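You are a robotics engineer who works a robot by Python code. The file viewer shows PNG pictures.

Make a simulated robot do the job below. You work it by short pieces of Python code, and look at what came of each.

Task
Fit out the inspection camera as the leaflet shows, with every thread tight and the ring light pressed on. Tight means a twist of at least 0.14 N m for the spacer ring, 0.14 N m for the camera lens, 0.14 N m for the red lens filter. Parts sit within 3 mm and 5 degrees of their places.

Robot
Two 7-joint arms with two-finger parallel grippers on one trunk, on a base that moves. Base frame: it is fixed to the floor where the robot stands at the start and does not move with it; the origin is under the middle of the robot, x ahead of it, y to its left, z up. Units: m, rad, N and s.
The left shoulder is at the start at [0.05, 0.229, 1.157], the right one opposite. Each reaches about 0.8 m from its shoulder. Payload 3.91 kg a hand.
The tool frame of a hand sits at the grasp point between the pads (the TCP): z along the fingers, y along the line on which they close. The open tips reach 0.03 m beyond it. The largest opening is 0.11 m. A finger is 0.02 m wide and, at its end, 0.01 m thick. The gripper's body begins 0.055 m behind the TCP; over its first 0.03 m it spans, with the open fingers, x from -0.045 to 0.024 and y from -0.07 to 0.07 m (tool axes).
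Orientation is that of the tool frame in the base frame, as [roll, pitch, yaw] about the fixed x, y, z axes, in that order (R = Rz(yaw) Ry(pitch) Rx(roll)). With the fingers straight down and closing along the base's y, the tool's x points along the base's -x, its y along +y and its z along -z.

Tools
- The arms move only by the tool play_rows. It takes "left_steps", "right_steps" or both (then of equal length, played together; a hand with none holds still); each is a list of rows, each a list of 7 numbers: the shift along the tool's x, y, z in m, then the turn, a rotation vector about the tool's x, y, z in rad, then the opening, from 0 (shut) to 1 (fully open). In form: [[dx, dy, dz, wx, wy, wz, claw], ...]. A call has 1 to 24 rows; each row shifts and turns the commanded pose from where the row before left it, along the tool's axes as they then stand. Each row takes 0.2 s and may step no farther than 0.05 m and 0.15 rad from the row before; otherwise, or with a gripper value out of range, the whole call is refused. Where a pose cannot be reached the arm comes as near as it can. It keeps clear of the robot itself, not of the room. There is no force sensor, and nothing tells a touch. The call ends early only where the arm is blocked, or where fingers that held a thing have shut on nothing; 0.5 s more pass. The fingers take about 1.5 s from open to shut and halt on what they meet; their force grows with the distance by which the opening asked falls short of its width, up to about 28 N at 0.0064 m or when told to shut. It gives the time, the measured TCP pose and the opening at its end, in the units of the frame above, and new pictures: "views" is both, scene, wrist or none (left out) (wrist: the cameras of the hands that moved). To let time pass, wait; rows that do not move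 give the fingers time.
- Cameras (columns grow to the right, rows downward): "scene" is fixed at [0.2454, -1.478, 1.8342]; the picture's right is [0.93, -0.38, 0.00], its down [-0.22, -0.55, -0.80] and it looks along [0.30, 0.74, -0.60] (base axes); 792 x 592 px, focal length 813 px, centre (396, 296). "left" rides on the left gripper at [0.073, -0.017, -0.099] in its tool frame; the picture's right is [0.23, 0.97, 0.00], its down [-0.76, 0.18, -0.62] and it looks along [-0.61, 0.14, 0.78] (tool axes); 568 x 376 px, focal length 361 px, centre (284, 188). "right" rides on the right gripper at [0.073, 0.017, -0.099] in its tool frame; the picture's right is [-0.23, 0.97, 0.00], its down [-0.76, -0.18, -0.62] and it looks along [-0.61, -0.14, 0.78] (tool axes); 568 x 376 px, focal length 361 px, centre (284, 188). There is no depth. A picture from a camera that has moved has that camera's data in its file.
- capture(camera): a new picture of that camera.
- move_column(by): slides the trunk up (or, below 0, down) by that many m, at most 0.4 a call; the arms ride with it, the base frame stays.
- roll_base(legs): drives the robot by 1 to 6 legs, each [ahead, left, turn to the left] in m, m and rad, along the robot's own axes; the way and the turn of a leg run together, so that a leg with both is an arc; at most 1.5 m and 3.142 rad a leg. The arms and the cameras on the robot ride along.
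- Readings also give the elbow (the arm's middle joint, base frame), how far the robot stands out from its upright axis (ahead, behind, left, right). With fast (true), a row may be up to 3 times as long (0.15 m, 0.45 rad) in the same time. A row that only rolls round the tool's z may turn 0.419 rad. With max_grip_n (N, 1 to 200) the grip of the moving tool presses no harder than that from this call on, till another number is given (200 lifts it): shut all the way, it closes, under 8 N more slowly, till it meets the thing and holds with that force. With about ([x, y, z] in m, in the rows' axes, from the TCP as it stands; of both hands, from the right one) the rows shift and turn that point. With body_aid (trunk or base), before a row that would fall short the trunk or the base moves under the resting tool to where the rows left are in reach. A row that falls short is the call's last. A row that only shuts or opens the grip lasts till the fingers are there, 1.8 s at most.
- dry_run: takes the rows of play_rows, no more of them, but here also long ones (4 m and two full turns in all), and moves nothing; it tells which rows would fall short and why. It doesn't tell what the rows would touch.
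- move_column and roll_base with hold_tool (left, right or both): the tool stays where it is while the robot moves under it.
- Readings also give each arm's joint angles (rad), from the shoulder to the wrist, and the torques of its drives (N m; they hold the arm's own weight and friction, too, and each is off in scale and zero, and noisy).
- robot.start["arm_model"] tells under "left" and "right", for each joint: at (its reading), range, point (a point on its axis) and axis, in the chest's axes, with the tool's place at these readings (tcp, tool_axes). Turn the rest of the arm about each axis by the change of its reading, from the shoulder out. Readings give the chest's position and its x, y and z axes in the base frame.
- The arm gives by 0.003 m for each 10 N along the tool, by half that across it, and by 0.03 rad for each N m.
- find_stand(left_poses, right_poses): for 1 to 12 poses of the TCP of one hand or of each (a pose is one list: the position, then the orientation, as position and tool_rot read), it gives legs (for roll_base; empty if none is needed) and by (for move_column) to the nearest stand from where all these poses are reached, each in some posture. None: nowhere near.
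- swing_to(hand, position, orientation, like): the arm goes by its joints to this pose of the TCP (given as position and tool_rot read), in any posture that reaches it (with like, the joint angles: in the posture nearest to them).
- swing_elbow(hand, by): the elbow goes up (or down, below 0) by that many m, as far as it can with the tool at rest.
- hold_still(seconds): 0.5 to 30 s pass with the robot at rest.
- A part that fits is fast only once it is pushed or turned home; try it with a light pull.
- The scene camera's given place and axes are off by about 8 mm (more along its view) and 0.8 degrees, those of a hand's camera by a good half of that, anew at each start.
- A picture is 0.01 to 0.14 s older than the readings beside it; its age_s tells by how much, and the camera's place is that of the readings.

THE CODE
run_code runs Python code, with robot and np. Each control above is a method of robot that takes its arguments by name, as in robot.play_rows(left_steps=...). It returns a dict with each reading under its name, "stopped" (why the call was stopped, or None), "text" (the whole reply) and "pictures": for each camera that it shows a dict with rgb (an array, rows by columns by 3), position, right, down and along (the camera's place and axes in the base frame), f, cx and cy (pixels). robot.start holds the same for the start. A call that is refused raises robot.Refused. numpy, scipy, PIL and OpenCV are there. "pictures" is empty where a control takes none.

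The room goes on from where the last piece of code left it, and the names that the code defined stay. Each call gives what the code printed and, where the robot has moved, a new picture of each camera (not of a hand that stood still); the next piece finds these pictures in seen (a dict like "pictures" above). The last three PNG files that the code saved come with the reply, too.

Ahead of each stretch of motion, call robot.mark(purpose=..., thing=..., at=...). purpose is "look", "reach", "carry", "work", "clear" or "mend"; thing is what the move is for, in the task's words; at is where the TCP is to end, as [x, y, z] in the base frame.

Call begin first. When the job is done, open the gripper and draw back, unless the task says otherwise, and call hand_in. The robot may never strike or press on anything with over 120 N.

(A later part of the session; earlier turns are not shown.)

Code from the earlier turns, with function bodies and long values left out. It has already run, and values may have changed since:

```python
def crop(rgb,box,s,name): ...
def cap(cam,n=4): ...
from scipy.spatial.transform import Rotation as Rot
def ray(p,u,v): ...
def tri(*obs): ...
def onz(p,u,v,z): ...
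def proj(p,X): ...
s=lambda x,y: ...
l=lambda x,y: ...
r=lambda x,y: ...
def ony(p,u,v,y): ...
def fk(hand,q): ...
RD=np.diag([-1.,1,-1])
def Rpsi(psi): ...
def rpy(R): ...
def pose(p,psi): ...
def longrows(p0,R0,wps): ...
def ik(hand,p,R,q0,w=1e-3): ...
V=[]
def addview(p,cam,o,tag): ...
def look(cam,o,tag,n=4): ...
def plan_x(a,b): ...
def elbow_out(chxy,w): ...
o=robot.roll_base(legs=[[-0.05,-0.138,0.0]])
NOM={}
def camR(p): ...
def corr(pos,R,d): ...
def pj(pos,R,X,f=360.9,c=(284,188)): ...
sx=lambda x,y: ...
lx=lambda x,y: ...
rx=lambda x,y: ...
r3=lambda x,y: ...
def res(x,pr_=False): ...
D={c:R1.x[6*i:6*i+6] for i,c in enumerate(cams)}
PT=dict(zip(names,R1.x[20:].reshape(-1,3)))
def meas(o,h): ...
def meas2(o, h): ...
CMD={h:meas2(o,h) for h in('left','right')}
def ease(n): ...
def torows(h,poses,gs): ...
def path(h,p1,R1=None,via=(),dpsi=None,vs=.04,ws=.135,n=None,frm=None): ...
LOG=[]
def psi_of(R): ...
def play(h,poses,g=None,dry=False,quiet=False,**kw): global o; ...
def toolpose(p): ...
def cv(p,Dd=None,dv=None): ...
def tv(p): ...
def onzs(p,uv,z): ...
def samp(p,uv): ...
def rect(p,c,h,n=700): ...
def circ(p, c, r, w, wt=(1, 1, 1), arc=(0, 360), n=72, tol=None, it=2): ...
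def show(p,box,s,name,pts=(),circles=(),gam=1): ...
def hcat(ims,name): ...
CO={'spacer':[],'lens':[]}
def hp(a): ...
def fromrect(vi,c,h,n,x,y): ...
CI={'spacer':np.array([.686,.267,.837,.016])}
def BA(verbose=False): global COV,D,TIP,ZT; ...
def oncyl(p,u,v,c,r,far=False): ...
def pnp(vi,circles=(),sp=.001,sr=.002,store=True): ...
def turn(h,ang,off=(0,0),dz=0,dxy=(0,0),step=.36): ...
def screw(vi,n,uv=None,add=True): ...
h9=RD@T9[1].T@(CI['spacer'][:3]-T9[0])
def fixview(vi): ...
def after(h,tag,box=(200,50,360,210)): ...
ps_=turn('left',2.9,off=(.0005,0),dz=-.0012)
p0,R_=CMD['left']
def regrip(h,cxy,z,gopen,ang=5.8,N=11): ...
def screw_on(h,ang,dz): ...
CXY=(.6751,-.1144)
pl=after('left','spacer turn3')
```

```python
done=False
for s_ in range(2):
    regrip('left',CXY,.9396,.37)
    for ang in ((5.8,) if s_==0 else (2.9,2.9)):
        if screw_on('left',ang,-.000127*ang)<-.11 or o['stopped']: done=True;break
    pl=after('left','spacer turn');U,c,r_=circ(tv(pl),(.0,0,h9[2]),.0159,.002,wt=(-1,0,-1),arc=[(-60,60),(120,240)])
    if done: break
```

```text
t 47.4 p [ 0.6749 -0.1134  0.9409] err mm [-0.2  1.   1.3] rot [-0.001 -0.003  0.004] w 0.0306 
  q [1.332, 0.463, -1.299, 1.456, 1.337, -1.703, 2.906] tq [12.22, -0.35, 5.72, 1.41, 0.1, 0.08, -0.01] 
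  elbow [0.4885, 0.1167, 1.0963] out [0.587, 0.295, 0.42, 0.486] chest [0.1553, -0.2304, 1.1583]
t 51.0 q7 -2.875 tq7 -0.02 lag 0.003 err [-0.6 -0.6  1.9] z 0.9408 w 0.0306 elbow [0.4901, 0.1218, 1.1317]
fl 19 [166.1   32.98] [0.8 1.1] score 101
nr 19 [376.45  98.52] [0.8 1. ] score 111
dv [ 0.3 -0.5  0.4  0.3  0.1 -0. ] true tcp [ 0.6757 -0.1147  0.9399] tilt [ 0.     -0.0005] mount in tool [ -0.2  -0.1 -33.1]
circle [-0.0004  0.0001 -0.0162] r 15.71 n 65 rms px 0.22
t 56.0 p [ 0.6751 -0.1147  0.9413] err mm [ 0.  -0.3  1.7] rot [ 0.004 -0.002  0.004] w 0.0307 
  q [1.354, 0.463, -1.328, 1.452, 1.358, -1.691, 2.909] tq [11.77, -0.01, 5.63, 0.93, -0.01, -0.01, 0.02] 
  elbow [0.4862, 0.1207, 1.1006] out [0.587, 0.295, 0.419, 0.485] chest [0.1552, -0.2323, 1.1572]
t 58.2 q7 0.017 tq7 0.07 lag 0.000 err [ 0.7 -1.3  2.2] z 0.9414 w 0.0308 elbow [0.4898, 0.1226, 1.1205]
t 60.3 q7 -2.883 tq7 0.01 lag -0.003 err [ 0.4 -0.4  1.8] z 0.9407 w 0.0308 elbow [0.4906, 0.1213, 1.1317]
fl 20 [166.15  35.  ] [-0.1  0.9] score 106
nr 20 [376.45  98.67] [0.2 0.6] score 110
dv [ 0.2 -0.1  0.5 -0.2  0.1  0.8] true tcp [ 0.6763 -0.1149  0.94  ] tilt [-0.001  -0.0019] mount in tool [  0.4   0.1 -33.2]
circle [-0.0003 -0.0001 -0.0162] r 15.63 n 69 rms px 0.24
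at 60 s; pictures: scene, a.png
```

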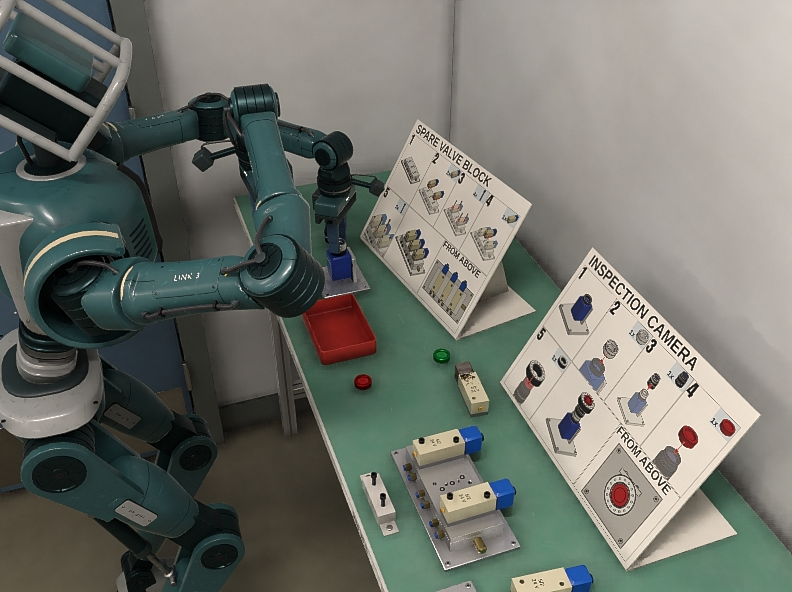

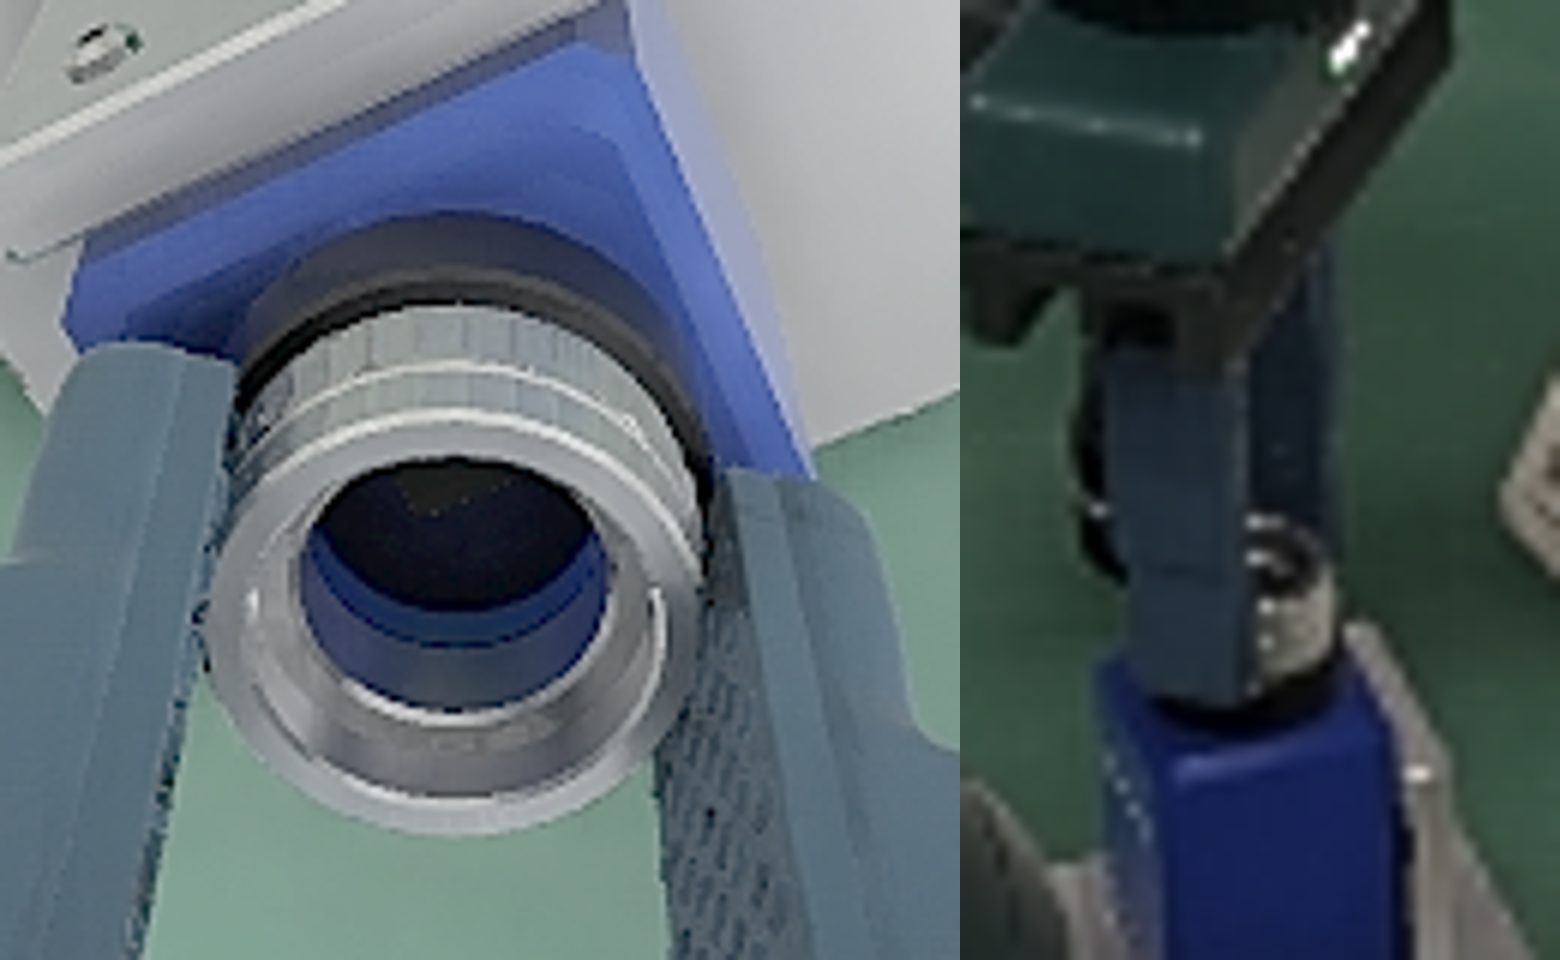

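```python
done=False
for s_ in range(2):
    regrip('left',CXY,.9390,.37)
    for ang in ((2.9,2.9) if s_==0 else (2.0,1.9,1.9)):
        if screw_on('left',ang,-.000127*ang)<-.11 or o['stopped']: done=True;break
    pl=after('left','spacer turn');U,c,r_=circ(tv(pl),(.0,0,h9[2]),.0159,.002,wt=(-1,0,-1),arc=[(-60,60),(120,240)])
    if done: break
```

```text
t 65.3 p [ 0.6753 -0.1146  0.9426] err mm [ 0.2 -0.2  3.6] rot [ 0.    -0.001  0.002] w 0.0308 
  q [1.356, 0.464, -1.33, 1.452, 1.361, -1.688, 2.908] tq [11.76, -0.12, 5.62, 1.35, 0.05, 0.01, 0.07] 
  elbow [0.4859, 0.1174, 1.0992] out [0.587, 0.295, 0.419, 0.486] chest [0.1553, -0.2315, 1.1581]
t 67.6 q7 0.019 tq7 0.03 lag -0.001 err [-0.4  0.4  3.4] z 0.9420 w 0.0311 elbow [0.4895, 0.1217, 1.1233]
t 69.9 q7 -2.88 tq7 -0.15 lag -0.002 err [ 0.1 -1.   2.7] z 0.9410 w 0.0315 elbow [0.4892, 0.1204, 1.1336]
fl 21 [167.15  34.89] [1.9 2.5] score 107
nr 21 [375.6   98.76] [0.4 1.8] score 110
dv [ 1.2 -0.8 -0.5  0.3  0.5  0.2] true tcp [ 0.6768 -0.1155  0.9415] tilt [-0.001  0.001] mount in tool [  1.1   0.1 -34.7]
circle [-0.0007 -0.0002 -0.0162] r 15.37 n 66 rms px 0.21
at 70 s; pictures: scene, a.png
```

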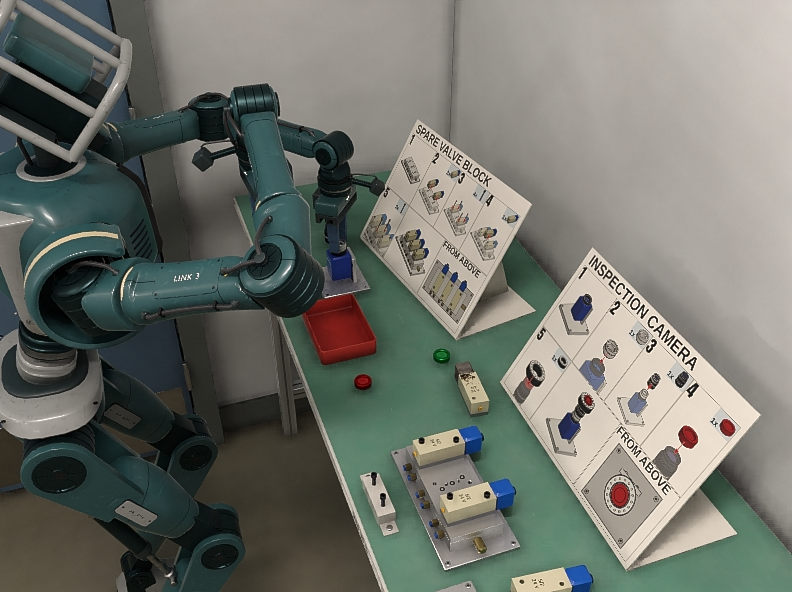

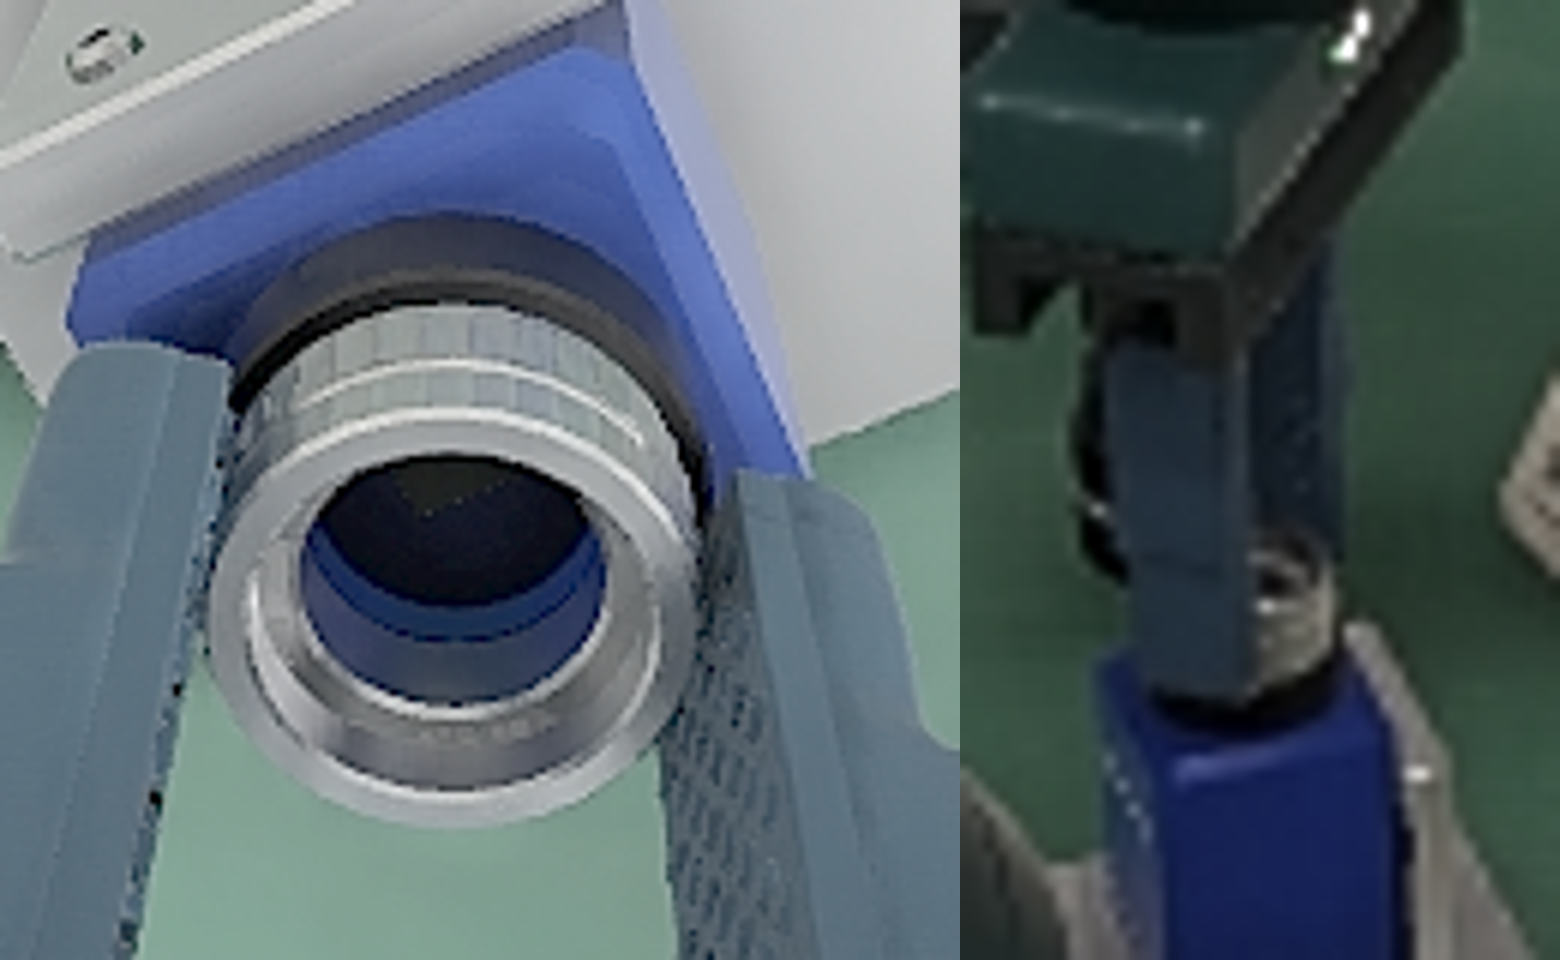

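```python
free=[l[3]['left_joint torques'][6] for l in LOG[:7]];print(free,np.mean(free))
def tqavg(h,n=3):
    a=[robot.hold_still(seconds=.5)[h+'_joint torques'] for i in range(n)];print('tq',np.mean(a,0).round(2),[x[6] for x in a])
ps_=[CMD['left']]*2+turn('left',.09,step=.05)
play('left',ps_,g=0,max_grip_n=22);tqavg('left',2)
pl=after('left','spacer tight')
```

```text
[0.08, 0.01, 0.03, 0.05, 0.04, 0.09, 0.0] 0.04285714285714286
t 71.1 p [ 0.6752 -0.1146  0.9423] err mm [ 0.1 -0.2  4.1] rot [-0.004  0.002  0.009] w 0.0313 
  q [1.477, 0.482, -1.511, 1.45, 1.491, -1.574, -2.962] tq [12.02, 1.88, 5.57, 0.64, -0.5, -0.21, -0.09] 
  elbow [0.4869, 0.1249, 1.133] out [0.609, 0.295, 0.418, 0.486] chest [0.1552, -0.2318, 1.1581]
tq [12.24  1.51  5.52  0.18 -0.61 -0.21 -0.14] [-0.18, -0.1]
fl 22 [165.96  43.11] [0.5 1.7] score 100
nr 22 [379.31  89.77] [1.  1.3] score 102
dv [ 0.4 -0.5  0.9 -0.1  0.2  1. ] true tcp [ 0.6761 -0.1146  0.9414] tilt [-0.0015 -0.0039] mount in tool [  0.1   0.1 -34.6]
at 72 s; pictures: scene, left, a.png
```

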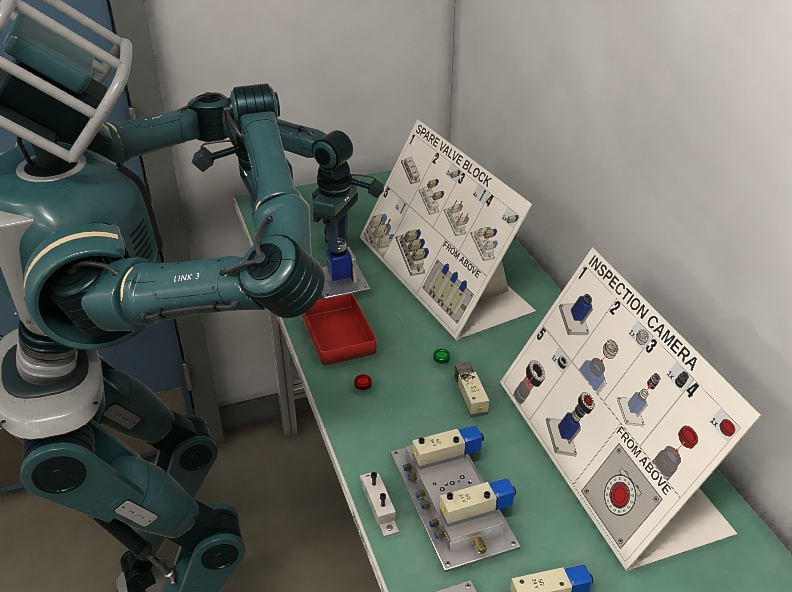

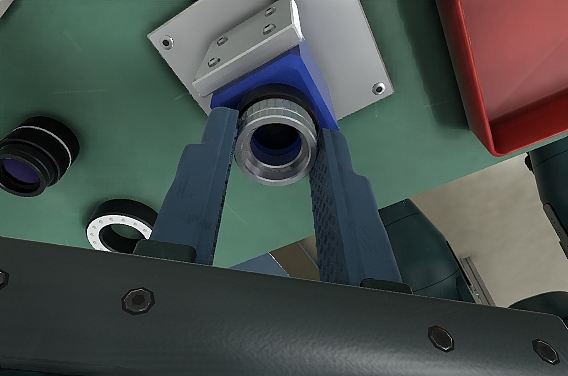

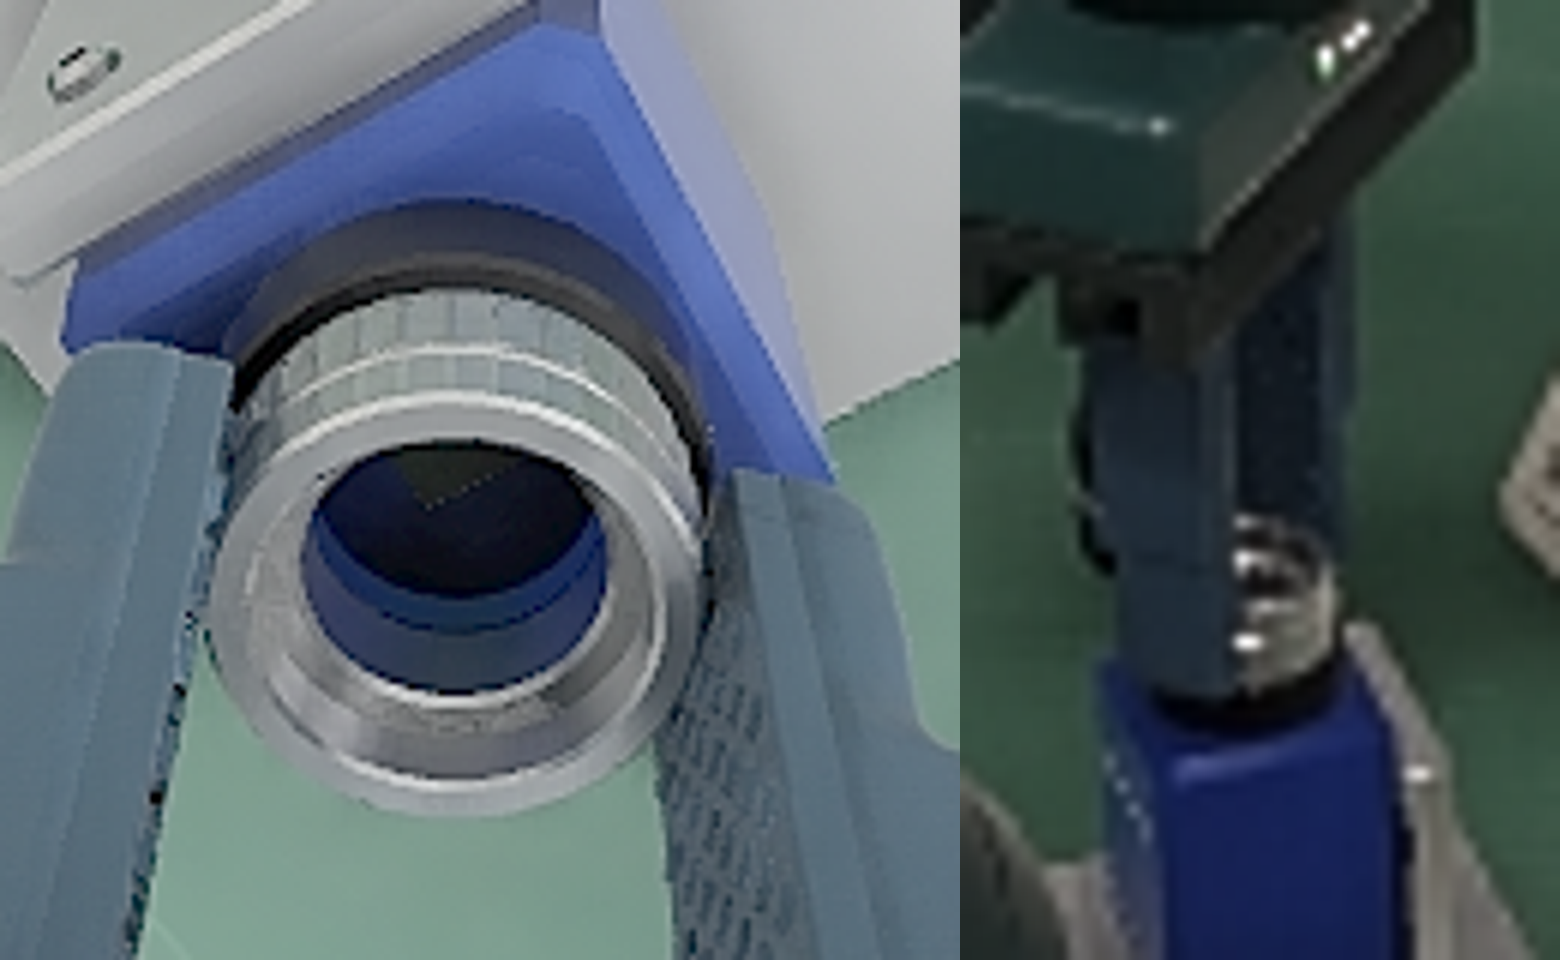

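```python
CMD['left']=(np.r_[CMD['left'][0][:2],.9417],CMD['left'][1])
def regrip(h,cxy,z,gopen,ang=5.8,N=11):
    p0,R_=CMD[h]
    first=[(p0,R_)];back=turn(h,-ang,dz=z-p0[2],dxy=np.array(cxy)-p0[:2],step=.40)
    play(h,first+back+[back[-1]],g=[gopen]+[gopen]*len(back)+[0],max_grip_n=N)
regrip('left',CXY,.9402,.37,ang=1.0,N=24)
pa=look('left',o,'before twist')
screw_on('left',.5,0);tqavg('left',2)
pl=after('left','spacer tight')
hcat([show(pa,(225,85,330,195),8,None),show(pl,(225,85,330,195),8,None)],'b.png')
```

```text
t 74.4 p [ 0.6754 -0.1151  0.9407] err mm [ 0.3 -0.7  0.5] rot [0.002 0.001 0.002] w 0.0312 
  q [1.475, 0.478, -1.513, 1.449, 1.485, -1.576, -1.965] tq [11.53, 1.7, 5.82, -0.3, -0.28, -0.19, 0.0] 
  elbow [0.4897, 0.1247, 1.1331] out [0.615, 0.295, 0.417, 0.486] chest [0.1553, -0.2317, 1.1579]
t 75.4 q7 -2.463 tq7 -0.09 lag 0.006 err [ 0.2 -0.2  0.4] z 0.9406 w 0.0314 elbow [0.4895, 0.1232, 1.1283]
tq [12.36 -0.27  6.03  0.59 -0.18  0.07 -0.06] [-0.04, -0.08]
dv [0. 0. 0. 0. 0. 0.] true tcp [ 0.6754 -0.1146  0.9406] tilt [-0.0021 -0.    ] mount in tool [ -0.6  -0.  -33.7]
at 76 s; pictures: scene, left, a.png, b.png
```

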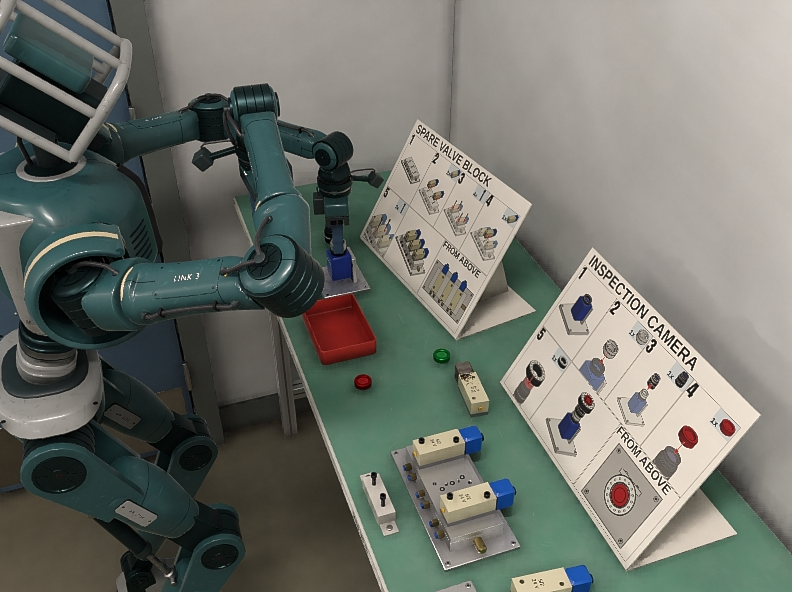

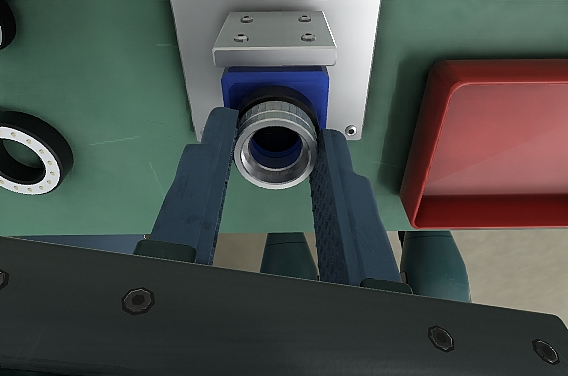

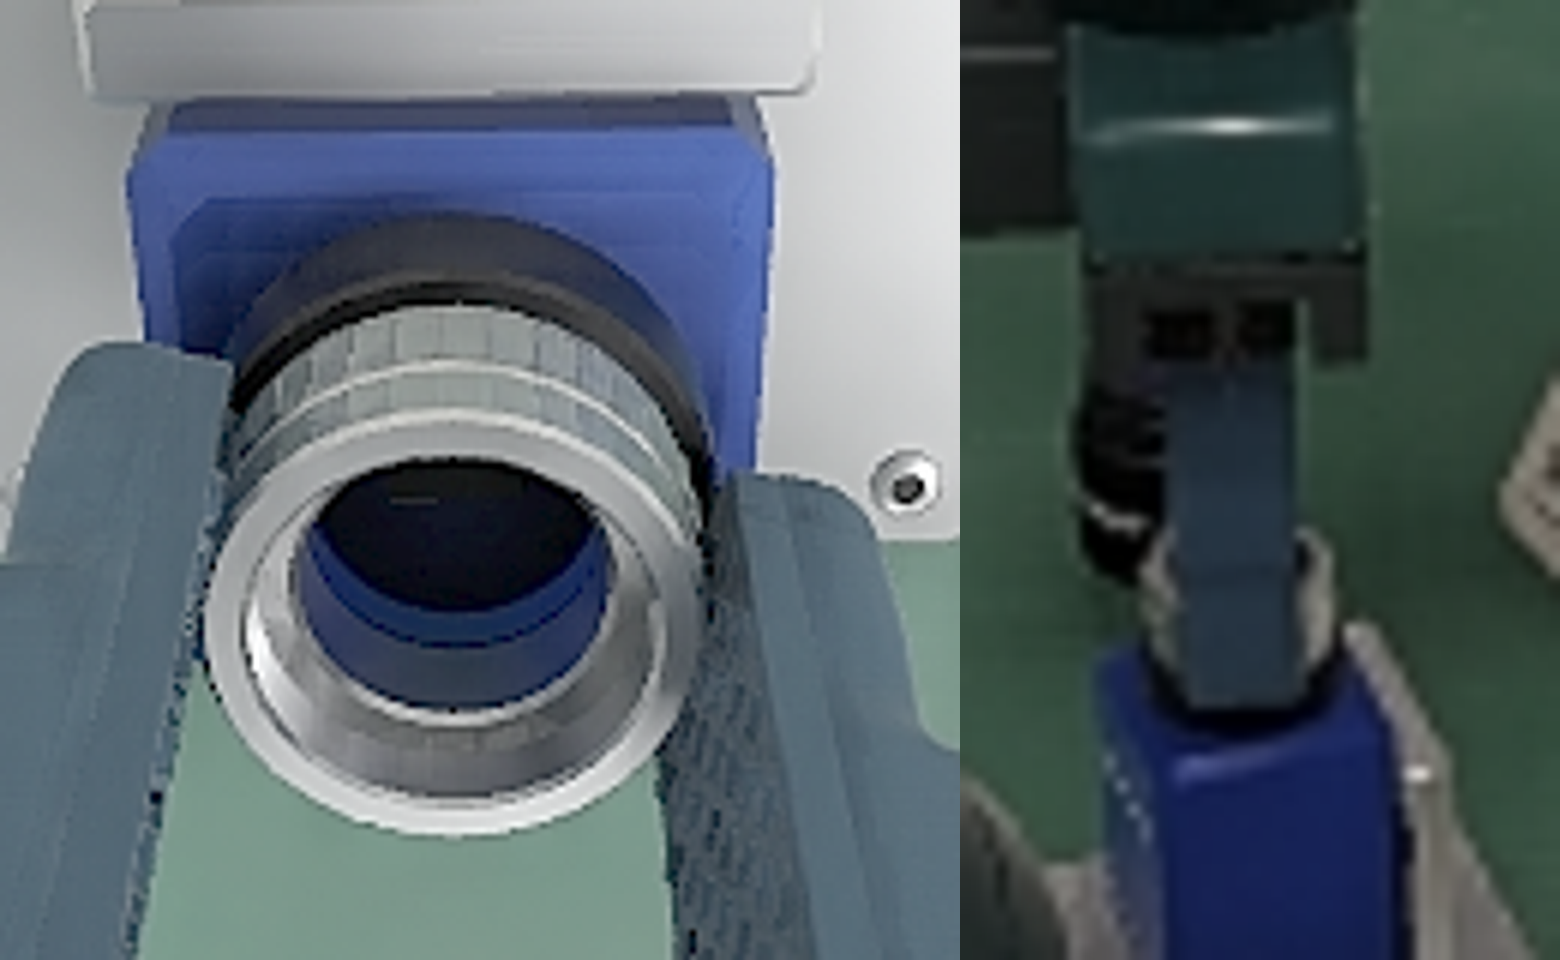

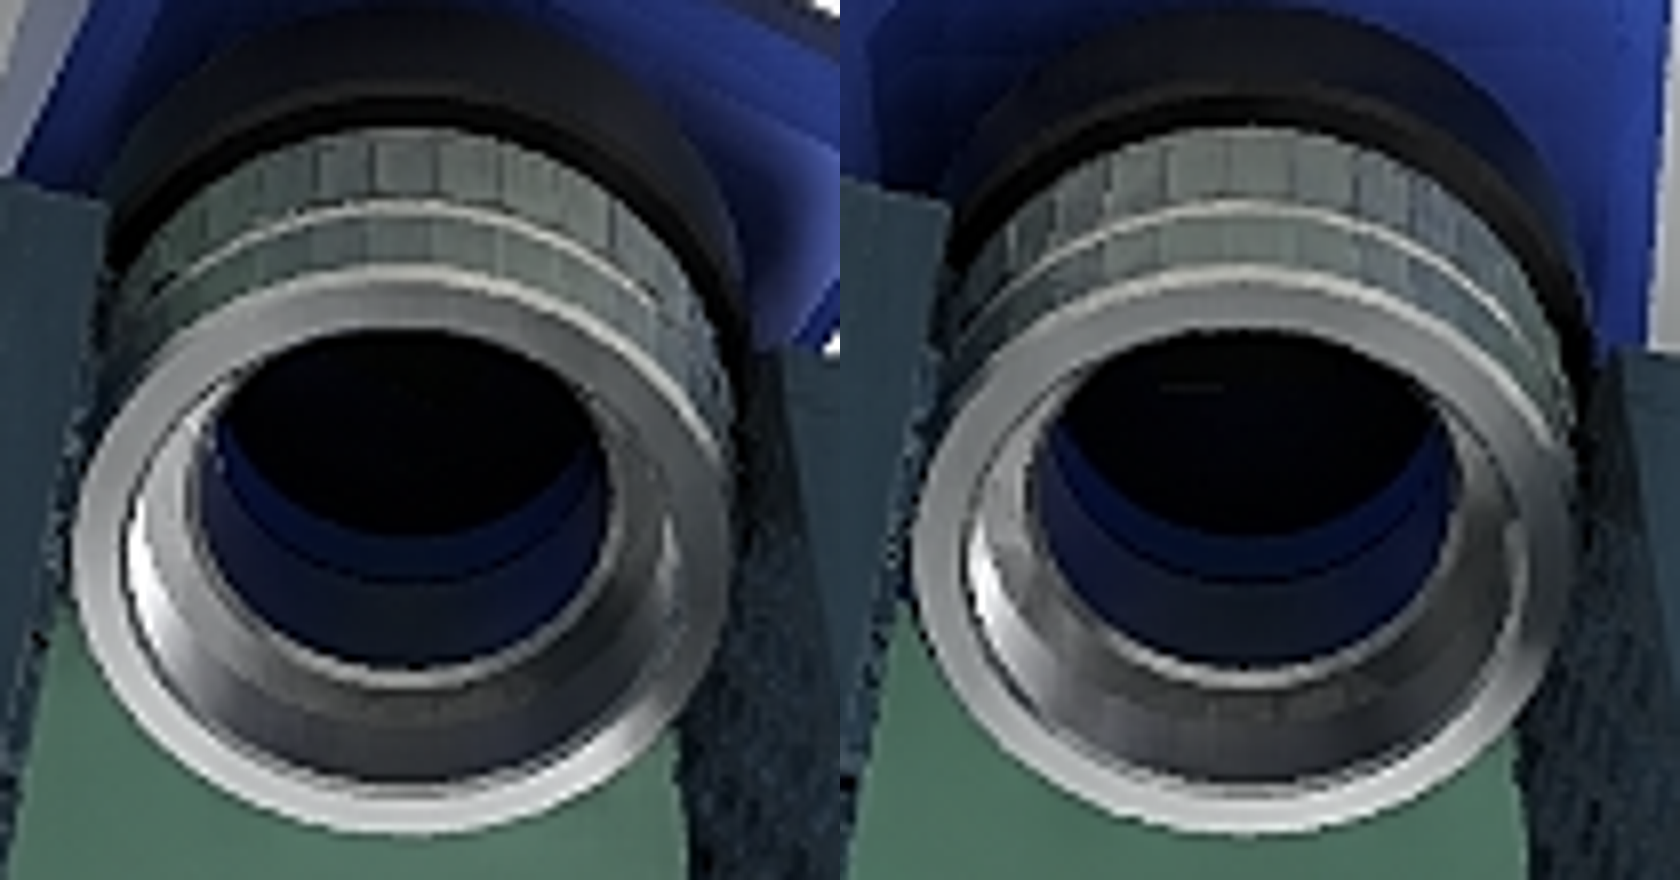

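```python
def snug(h,steps=4,a=.11,N=200,lim=.22,base=.03):
    sg=-1 if h=='left' else 1
    for k in range(steps):
        p0,R0=CMD[h];ps_=[(p0,R0@Rot.from_rotvec([0,0,a*s_]).as_matrix()) for s_ in(.35,.7,.9,1)]
        play(h,ps_,g=0,max_grip_n=N,quiet=True);m=LOG[-1][2];c=LOG[-1][1];tq=sg*(o[h+'_joint torques'][6]-base)
        print('q7',o[h+'_joint angles'][6],'twist %.2f'%tq,'lag %.3f'%Rot.from_matrix(m[1]@c[1].T).as_rotvec()[2],'w',o[h+'_grip_width'],o[h+'_joint torques'])
        if tq>lim or o['stopped']: break
snug('left')
pb=look('left',o,'after snug');hcat([show(pl,(225,85,330,195),8,None),show(pb,(225,85,330,195),8,None)],'b.png')
```

```text
q7 -2.576 twist 0.07 lag 0.003 w 0.0312 [11.97, 1.54, 5.72, 0.0, -0.32, -0.2, -0.04]
q7 -2.683 twist 0.05 lag 0.005 w 0.0304 [11.86, 0.17, 5.64, 0.65, -0.17, -0.27, -0.02]
q7 -2.782 twist 0.36 lag 0.016 w 0.0308 [11.87, 1.27, 5.52, -0.23, -0.53, -0.25, -0.33]
at 79 s; pictures: scene, left, b.png
```

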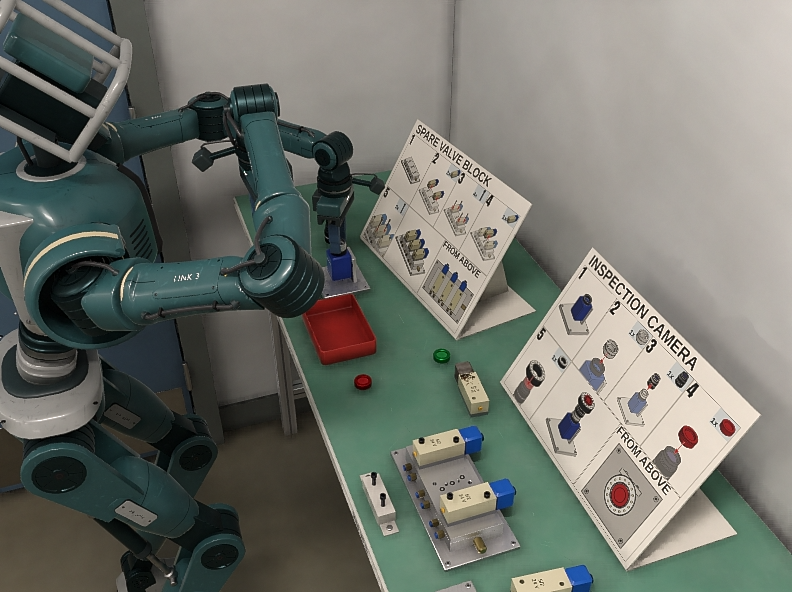

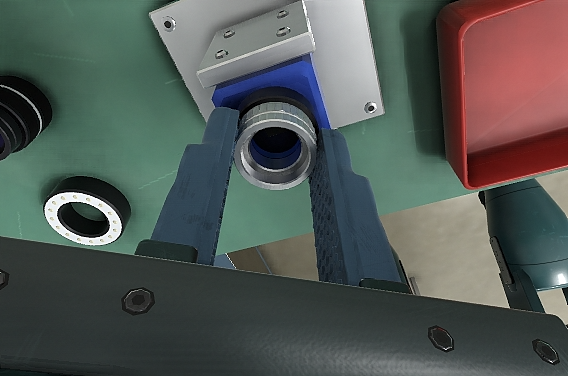

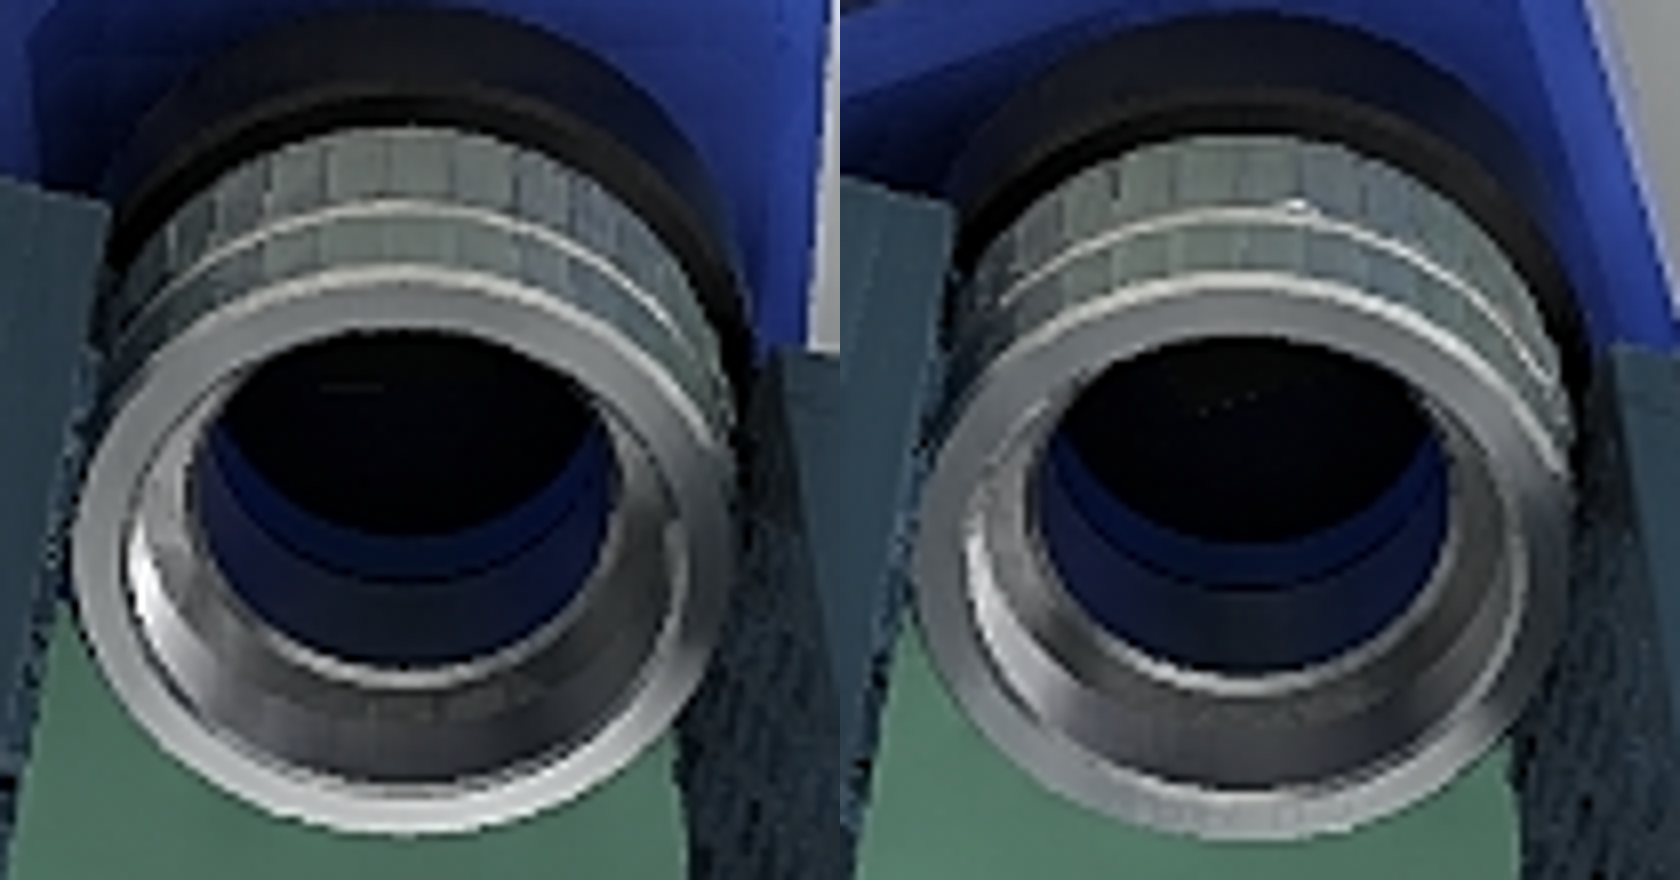

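```python
import time
fixview(25)
CI['ring']=np.r_[PT['ring'],.029];CO['ring']=[];ims=[]
for vi,arc in((25,(0,360)),(15,(-110,110)),(1,(-130,130))):
    U,c,r_=circ(cv(V[vi]),PT['ring'],.029,.003,wt=(-1,0,-1),arc=arc);CO['ring'].append((vi,U));m=proj(cv(V[vi]),c).astype(int)
    ims.append(show(V[vi],(m[0]-50,m[1]-50,m[0]+50,m[1]+50),5,None,[U]))
U,c,r_=circ(cv(V[22]),CI['lens'][:3],.016,.002,wt=(0,1,0),arc=(70,185));CO['lens'].append((22,U))
hcat(ims,'a.png')
show(V[22],(0,105,100,205),9,'b.png',[U],gam=.5)
CI['sp2']=np.array([.6759,-.1148,.921,.0158]);CO['sp2']=[]
for vi in(21,22,25):
    U,c,r_=circ(tv(V[vi]),(0,0,-.019),.0158,.002,wt=(-1,0,-1),arc=[(-60,60),(120,240)]);CO['sp2'].append((vi,U))
t=time.time();BA();print(time.time()-t)
for vi in(12,13,14,15):
    T=cv(V[vi])['TT'];print(vi,'tcp',T[0],'mount in tool',(RD@T[1].T@(CI['mount'][:3]-T[0])*1e3).round(1))
```

```text
fl 25 [167.87  24.73] [0.6 1. ] score 96
dv [ 0.4 -0.3  0.   0.1  0.2  0.1] true tcp [ 0.6766 -0.1152  0.9402] tilt [ 0.0024 -0.0034] mount in tool [  0.9   0.  -33.3]
circle [0.6275 0.0618 0.838 ] r 27.12 n 72 rms px 0.19
circle [0.6276 0.0614 0.838 ] r 27.08 n 72 rms px 0.13
circle [0.6275 0.0623 0.838 ] r 27.34 n 72 rms px 0.11
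circle [0.7142 0.0437 0.8645] r 16.13 n 58 rms px 0.16
circle [ 0.0011  0.0001 -0.019 ] r 15.76 n 66 rms px 0.20
circle [ 0.0001  0.0001 -0.019 ] r 15.76 n 64 rms px 0.25
circle [ 0.0006  0.0004 -0.019 ] r 14.90 n 51 rms px 0.31
fl 2 [-1.2  0.1]; fl 15 [ 1.  -0.7]; fl 21 [-1.4 -0.6]; fl 25 [-0.4  1.5]; ring 2 [ 1.1 -0.1]; cbl 1 [-0. -1.]; cbl 11 [-0.9  0. ]; 
D {'scene': array([-1.9, -3.1,  1. ,  2.8,  3.6,  9.5]), 'left': array([ 2.5, -0.8,  2.6,  5.2,  3.9,  4.2]), 'right': array([-3.3,  3.2,  4.8,  6.2,  1.4,  6.9])} sd left [0.2 0.5 0.6 1.1 0.9 0.9] right [0.2 0.6 0.7 1.5 1.1 1.4]
hw,tip,zt 0.0095 0.0280 0.8209 [0.0001 0.0008 0.0011]
spacer [0.6853 0.2668 0.8391 0.0157] [0.26 0.37 0.97 0.07]
mount [ 0.6757 -0.1148  0.9074  0.0176] [0.16 0.16 0.83 0.06]
lens [0.7138 0.0436 0.8647 0.0159] [0.16 0.26 0.81 0.09]
ring [0.6266 0.0623 0.8394 0.0274] [0.23 0.27 0.83 0.08]
sp2 [ 0.686  -0.1213  0.9417  0.0129] [1.4  0.8  2.61 0.33]
0.8233926296234131
12 tcp [ 0.6768 -0.1159  0.9457] mount in tool [  1.5   0.6 -38.3]
13 tcp [ 0.6759 -0.1151  0.9425] mount in tool [  0.4   0.2 -35.1]
14 tcp [ 0.6752 -0.1144  0.9412] mount in tool [  0.4   0.1 -33.8]
15 tcp [ 0.6763 -0.1153  0.9422] mount in tool [  0.8  -0.  -34.7]
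at 79 s; pictures: a.png, b.png
```

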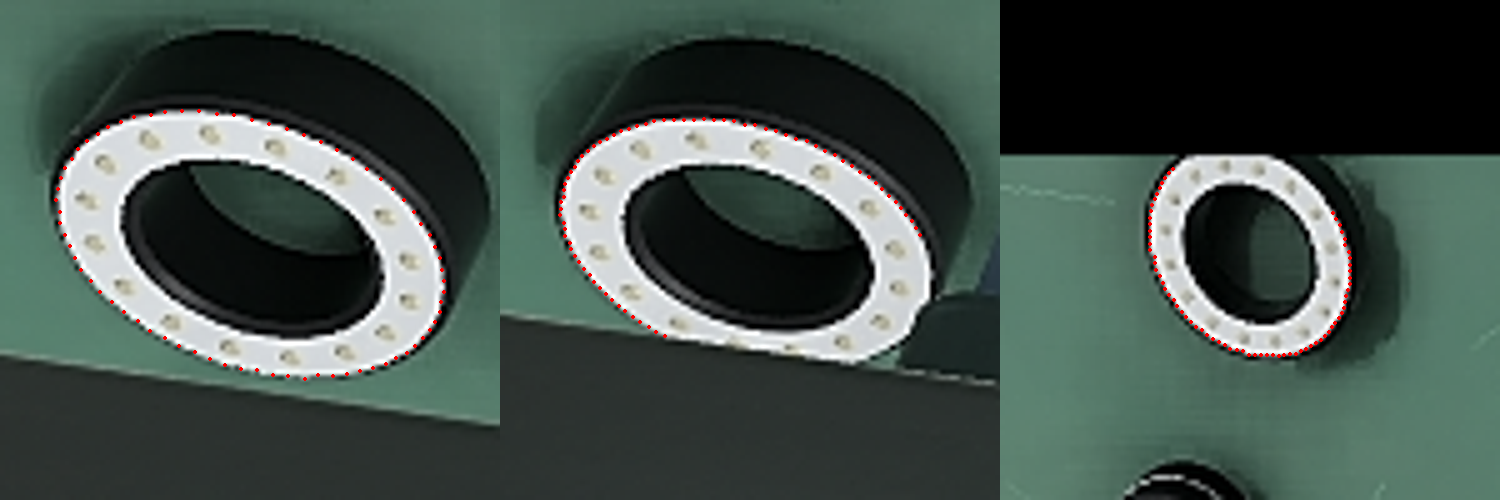

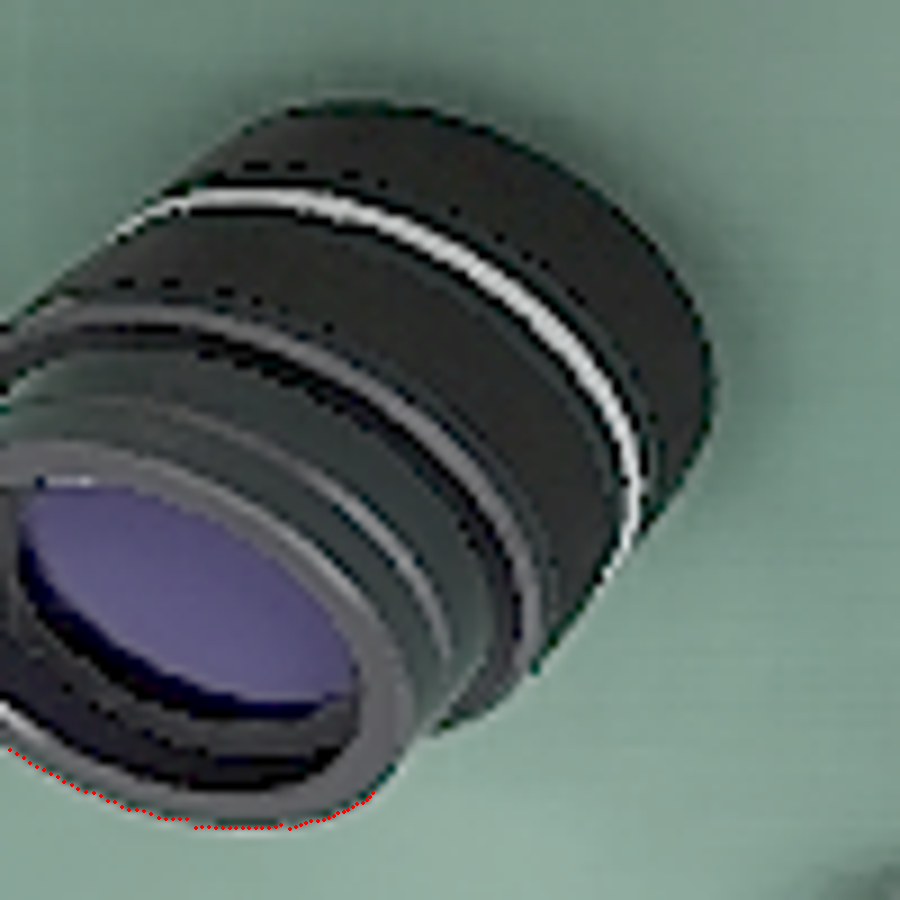

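```python
del CI['sp2'],CO['sp2'];BA()
for vi in(12,13,14,15,21,22):
    T=cv(V[vi])['TT'];print(vi,'tcp',T[0],'mount in tool',(RD@T[1].T@(CI['mount'][:3]-T[0])*1e3).round(1))
p22=cv(V[22]);print([oncyl(p22,u/9,105+v/9,CI['lens'][:3],.018)[2].round(4) for u,v in((620,205),(520,280),(400,395))])
robot.mark(purpose='reach',thing='camera lens',at=[0.714,0.044,0.862])
p0,R_=CMD['left'];print(psi_of(R_))
dp=1.95-(psi_of(R_)-2*np.pi)
ps_=[(p0,R_)]+path('left',(.7137,.0437,.915),via=[(.675,-.114,1.0),(.68,-.09,1.0),(.714,.044,1.0)],dpsi=dp,ws=.38)
gs=[.4]+list(np.minimum(.52,.4+.03*np.arange(1,len(ps_))))
if 'every row' in play('left',ps_,g=gs,dry=True):
    try:
        play('left',ps_,g=gs);pl=look('left',o,'over lens');show(cv(pl),(170,30,400,210),6,'a.png',circles=[(CI['lens'][:3],.016)],gam=.6)
    except robot.Refused as e: print(e)
```

```text
fl 2 [-1.   0.2]; 
D {'scene': array([-3.4, -2.5,  0.8,  3.2,  4.5,  8.4]), 'left': array([ 2.5, -0.9,  2.6,  4.4,  3.8,  4.5]), 'right': array([-3.3,  3.2,  4.8,  6.1,  1.1,  6.7])} sd left [0.2 0.5 0.6 1.1 0.9 0.9] right [0.2 0.6 0.7 1.5 1.1 1.4]
hw,tip,zt 0.0095 0.0280 0.8209 [0.0001 0.0008 0.0011]
spacer [0.6853 0.2668 0.8391 0.0157] [0.26 0.37 0.97 0.07]
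mount [ 0.6756 -0.1148  0.9074  0.0176] [0.16 0.16 0.83 0.06]
lens [0.7138 0.0436 0.865  0.0159] [0.16 0.26 0.82 0.09]
ring [0.6271 0.0619 0.838  0.0272] [0.24 0.27 0.84 0.08]
12 tcp [ 0.6767 -0.116   0.9459] mount in tool [  1.6   0.6 -38.5]
13 tcp [ 0.6759 -0.1152  0.9427] mount in tool [  0.5   0.2 -35.3]
14 tcp [ 0.6752 -0.1144  0.9412] mount in tool [  0.4   0.1 -33.8]
15 tcp [ 0.6762 -0.1152  0.9406] mount in tool [  0.7  -0.1 -33.2]
21 tcp [ 0.676  -0.1153  0.9411] mount in tool [  0.5  -0.2 -33.7]
22 tcp [ 0.6757 -0.1147  0.9417] mount in tool [  0.    0.  -34.3]
[np.float64(0.8234), np.float64(0.8363), np.float64(0.8521)]
2.5131853071795875
22 every row is in reach
row 3 steps farther than a row can; nothing moved
at 79 s; pictures: scene
```

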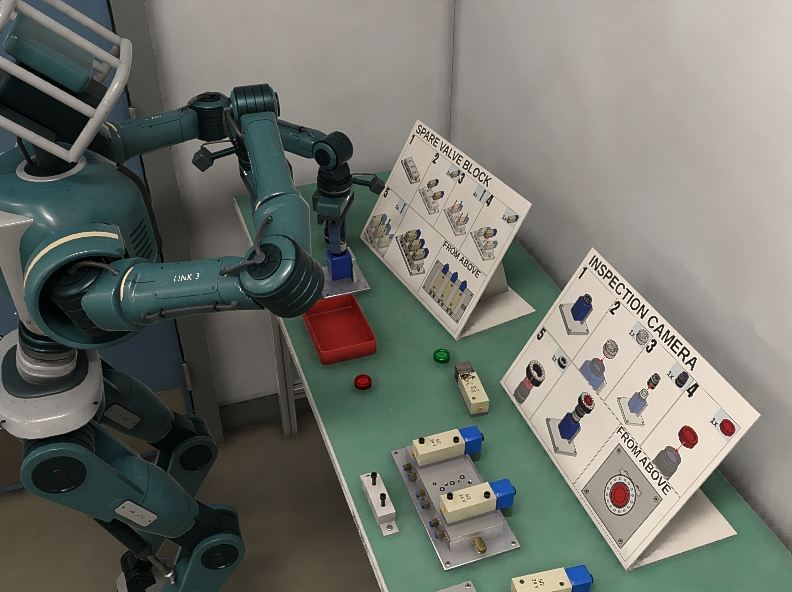

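```python
play('left',[CMD['left']],g=.4,quiet=True);print(o['left_grip_width'])
if o['left_grip_width']>.04:
    play('left',ps_[1:],g=gs[1:],fast=True);pl=look('left',o,'over lens');show(cv(pl),(170,30,400,210),6,'a.png',circles=[(CI['lens'][:3],.016)],gam=.6)
```

```text
0.0436
t 84.4 p [0.7149 0.0442 0.9164] err mm [1.2 0.5 1.4] rot [ 0.  0. -0.] w 0.0577 
  q [1.398, 0.719, -1.45, 1.279, 1.445, -1.539, 2.506] tq [11.66, 1.1, 5.42, 0.75, 0.04, -0.13, -0.02] 
  elbow [0.4496, 0.1856, 1.1169] out [0.626, 0.295, 0.483, 0.486] chest [0.1553, -0.2316, 1.1581]
at 84 s; pictures: scene, left, a.png
```

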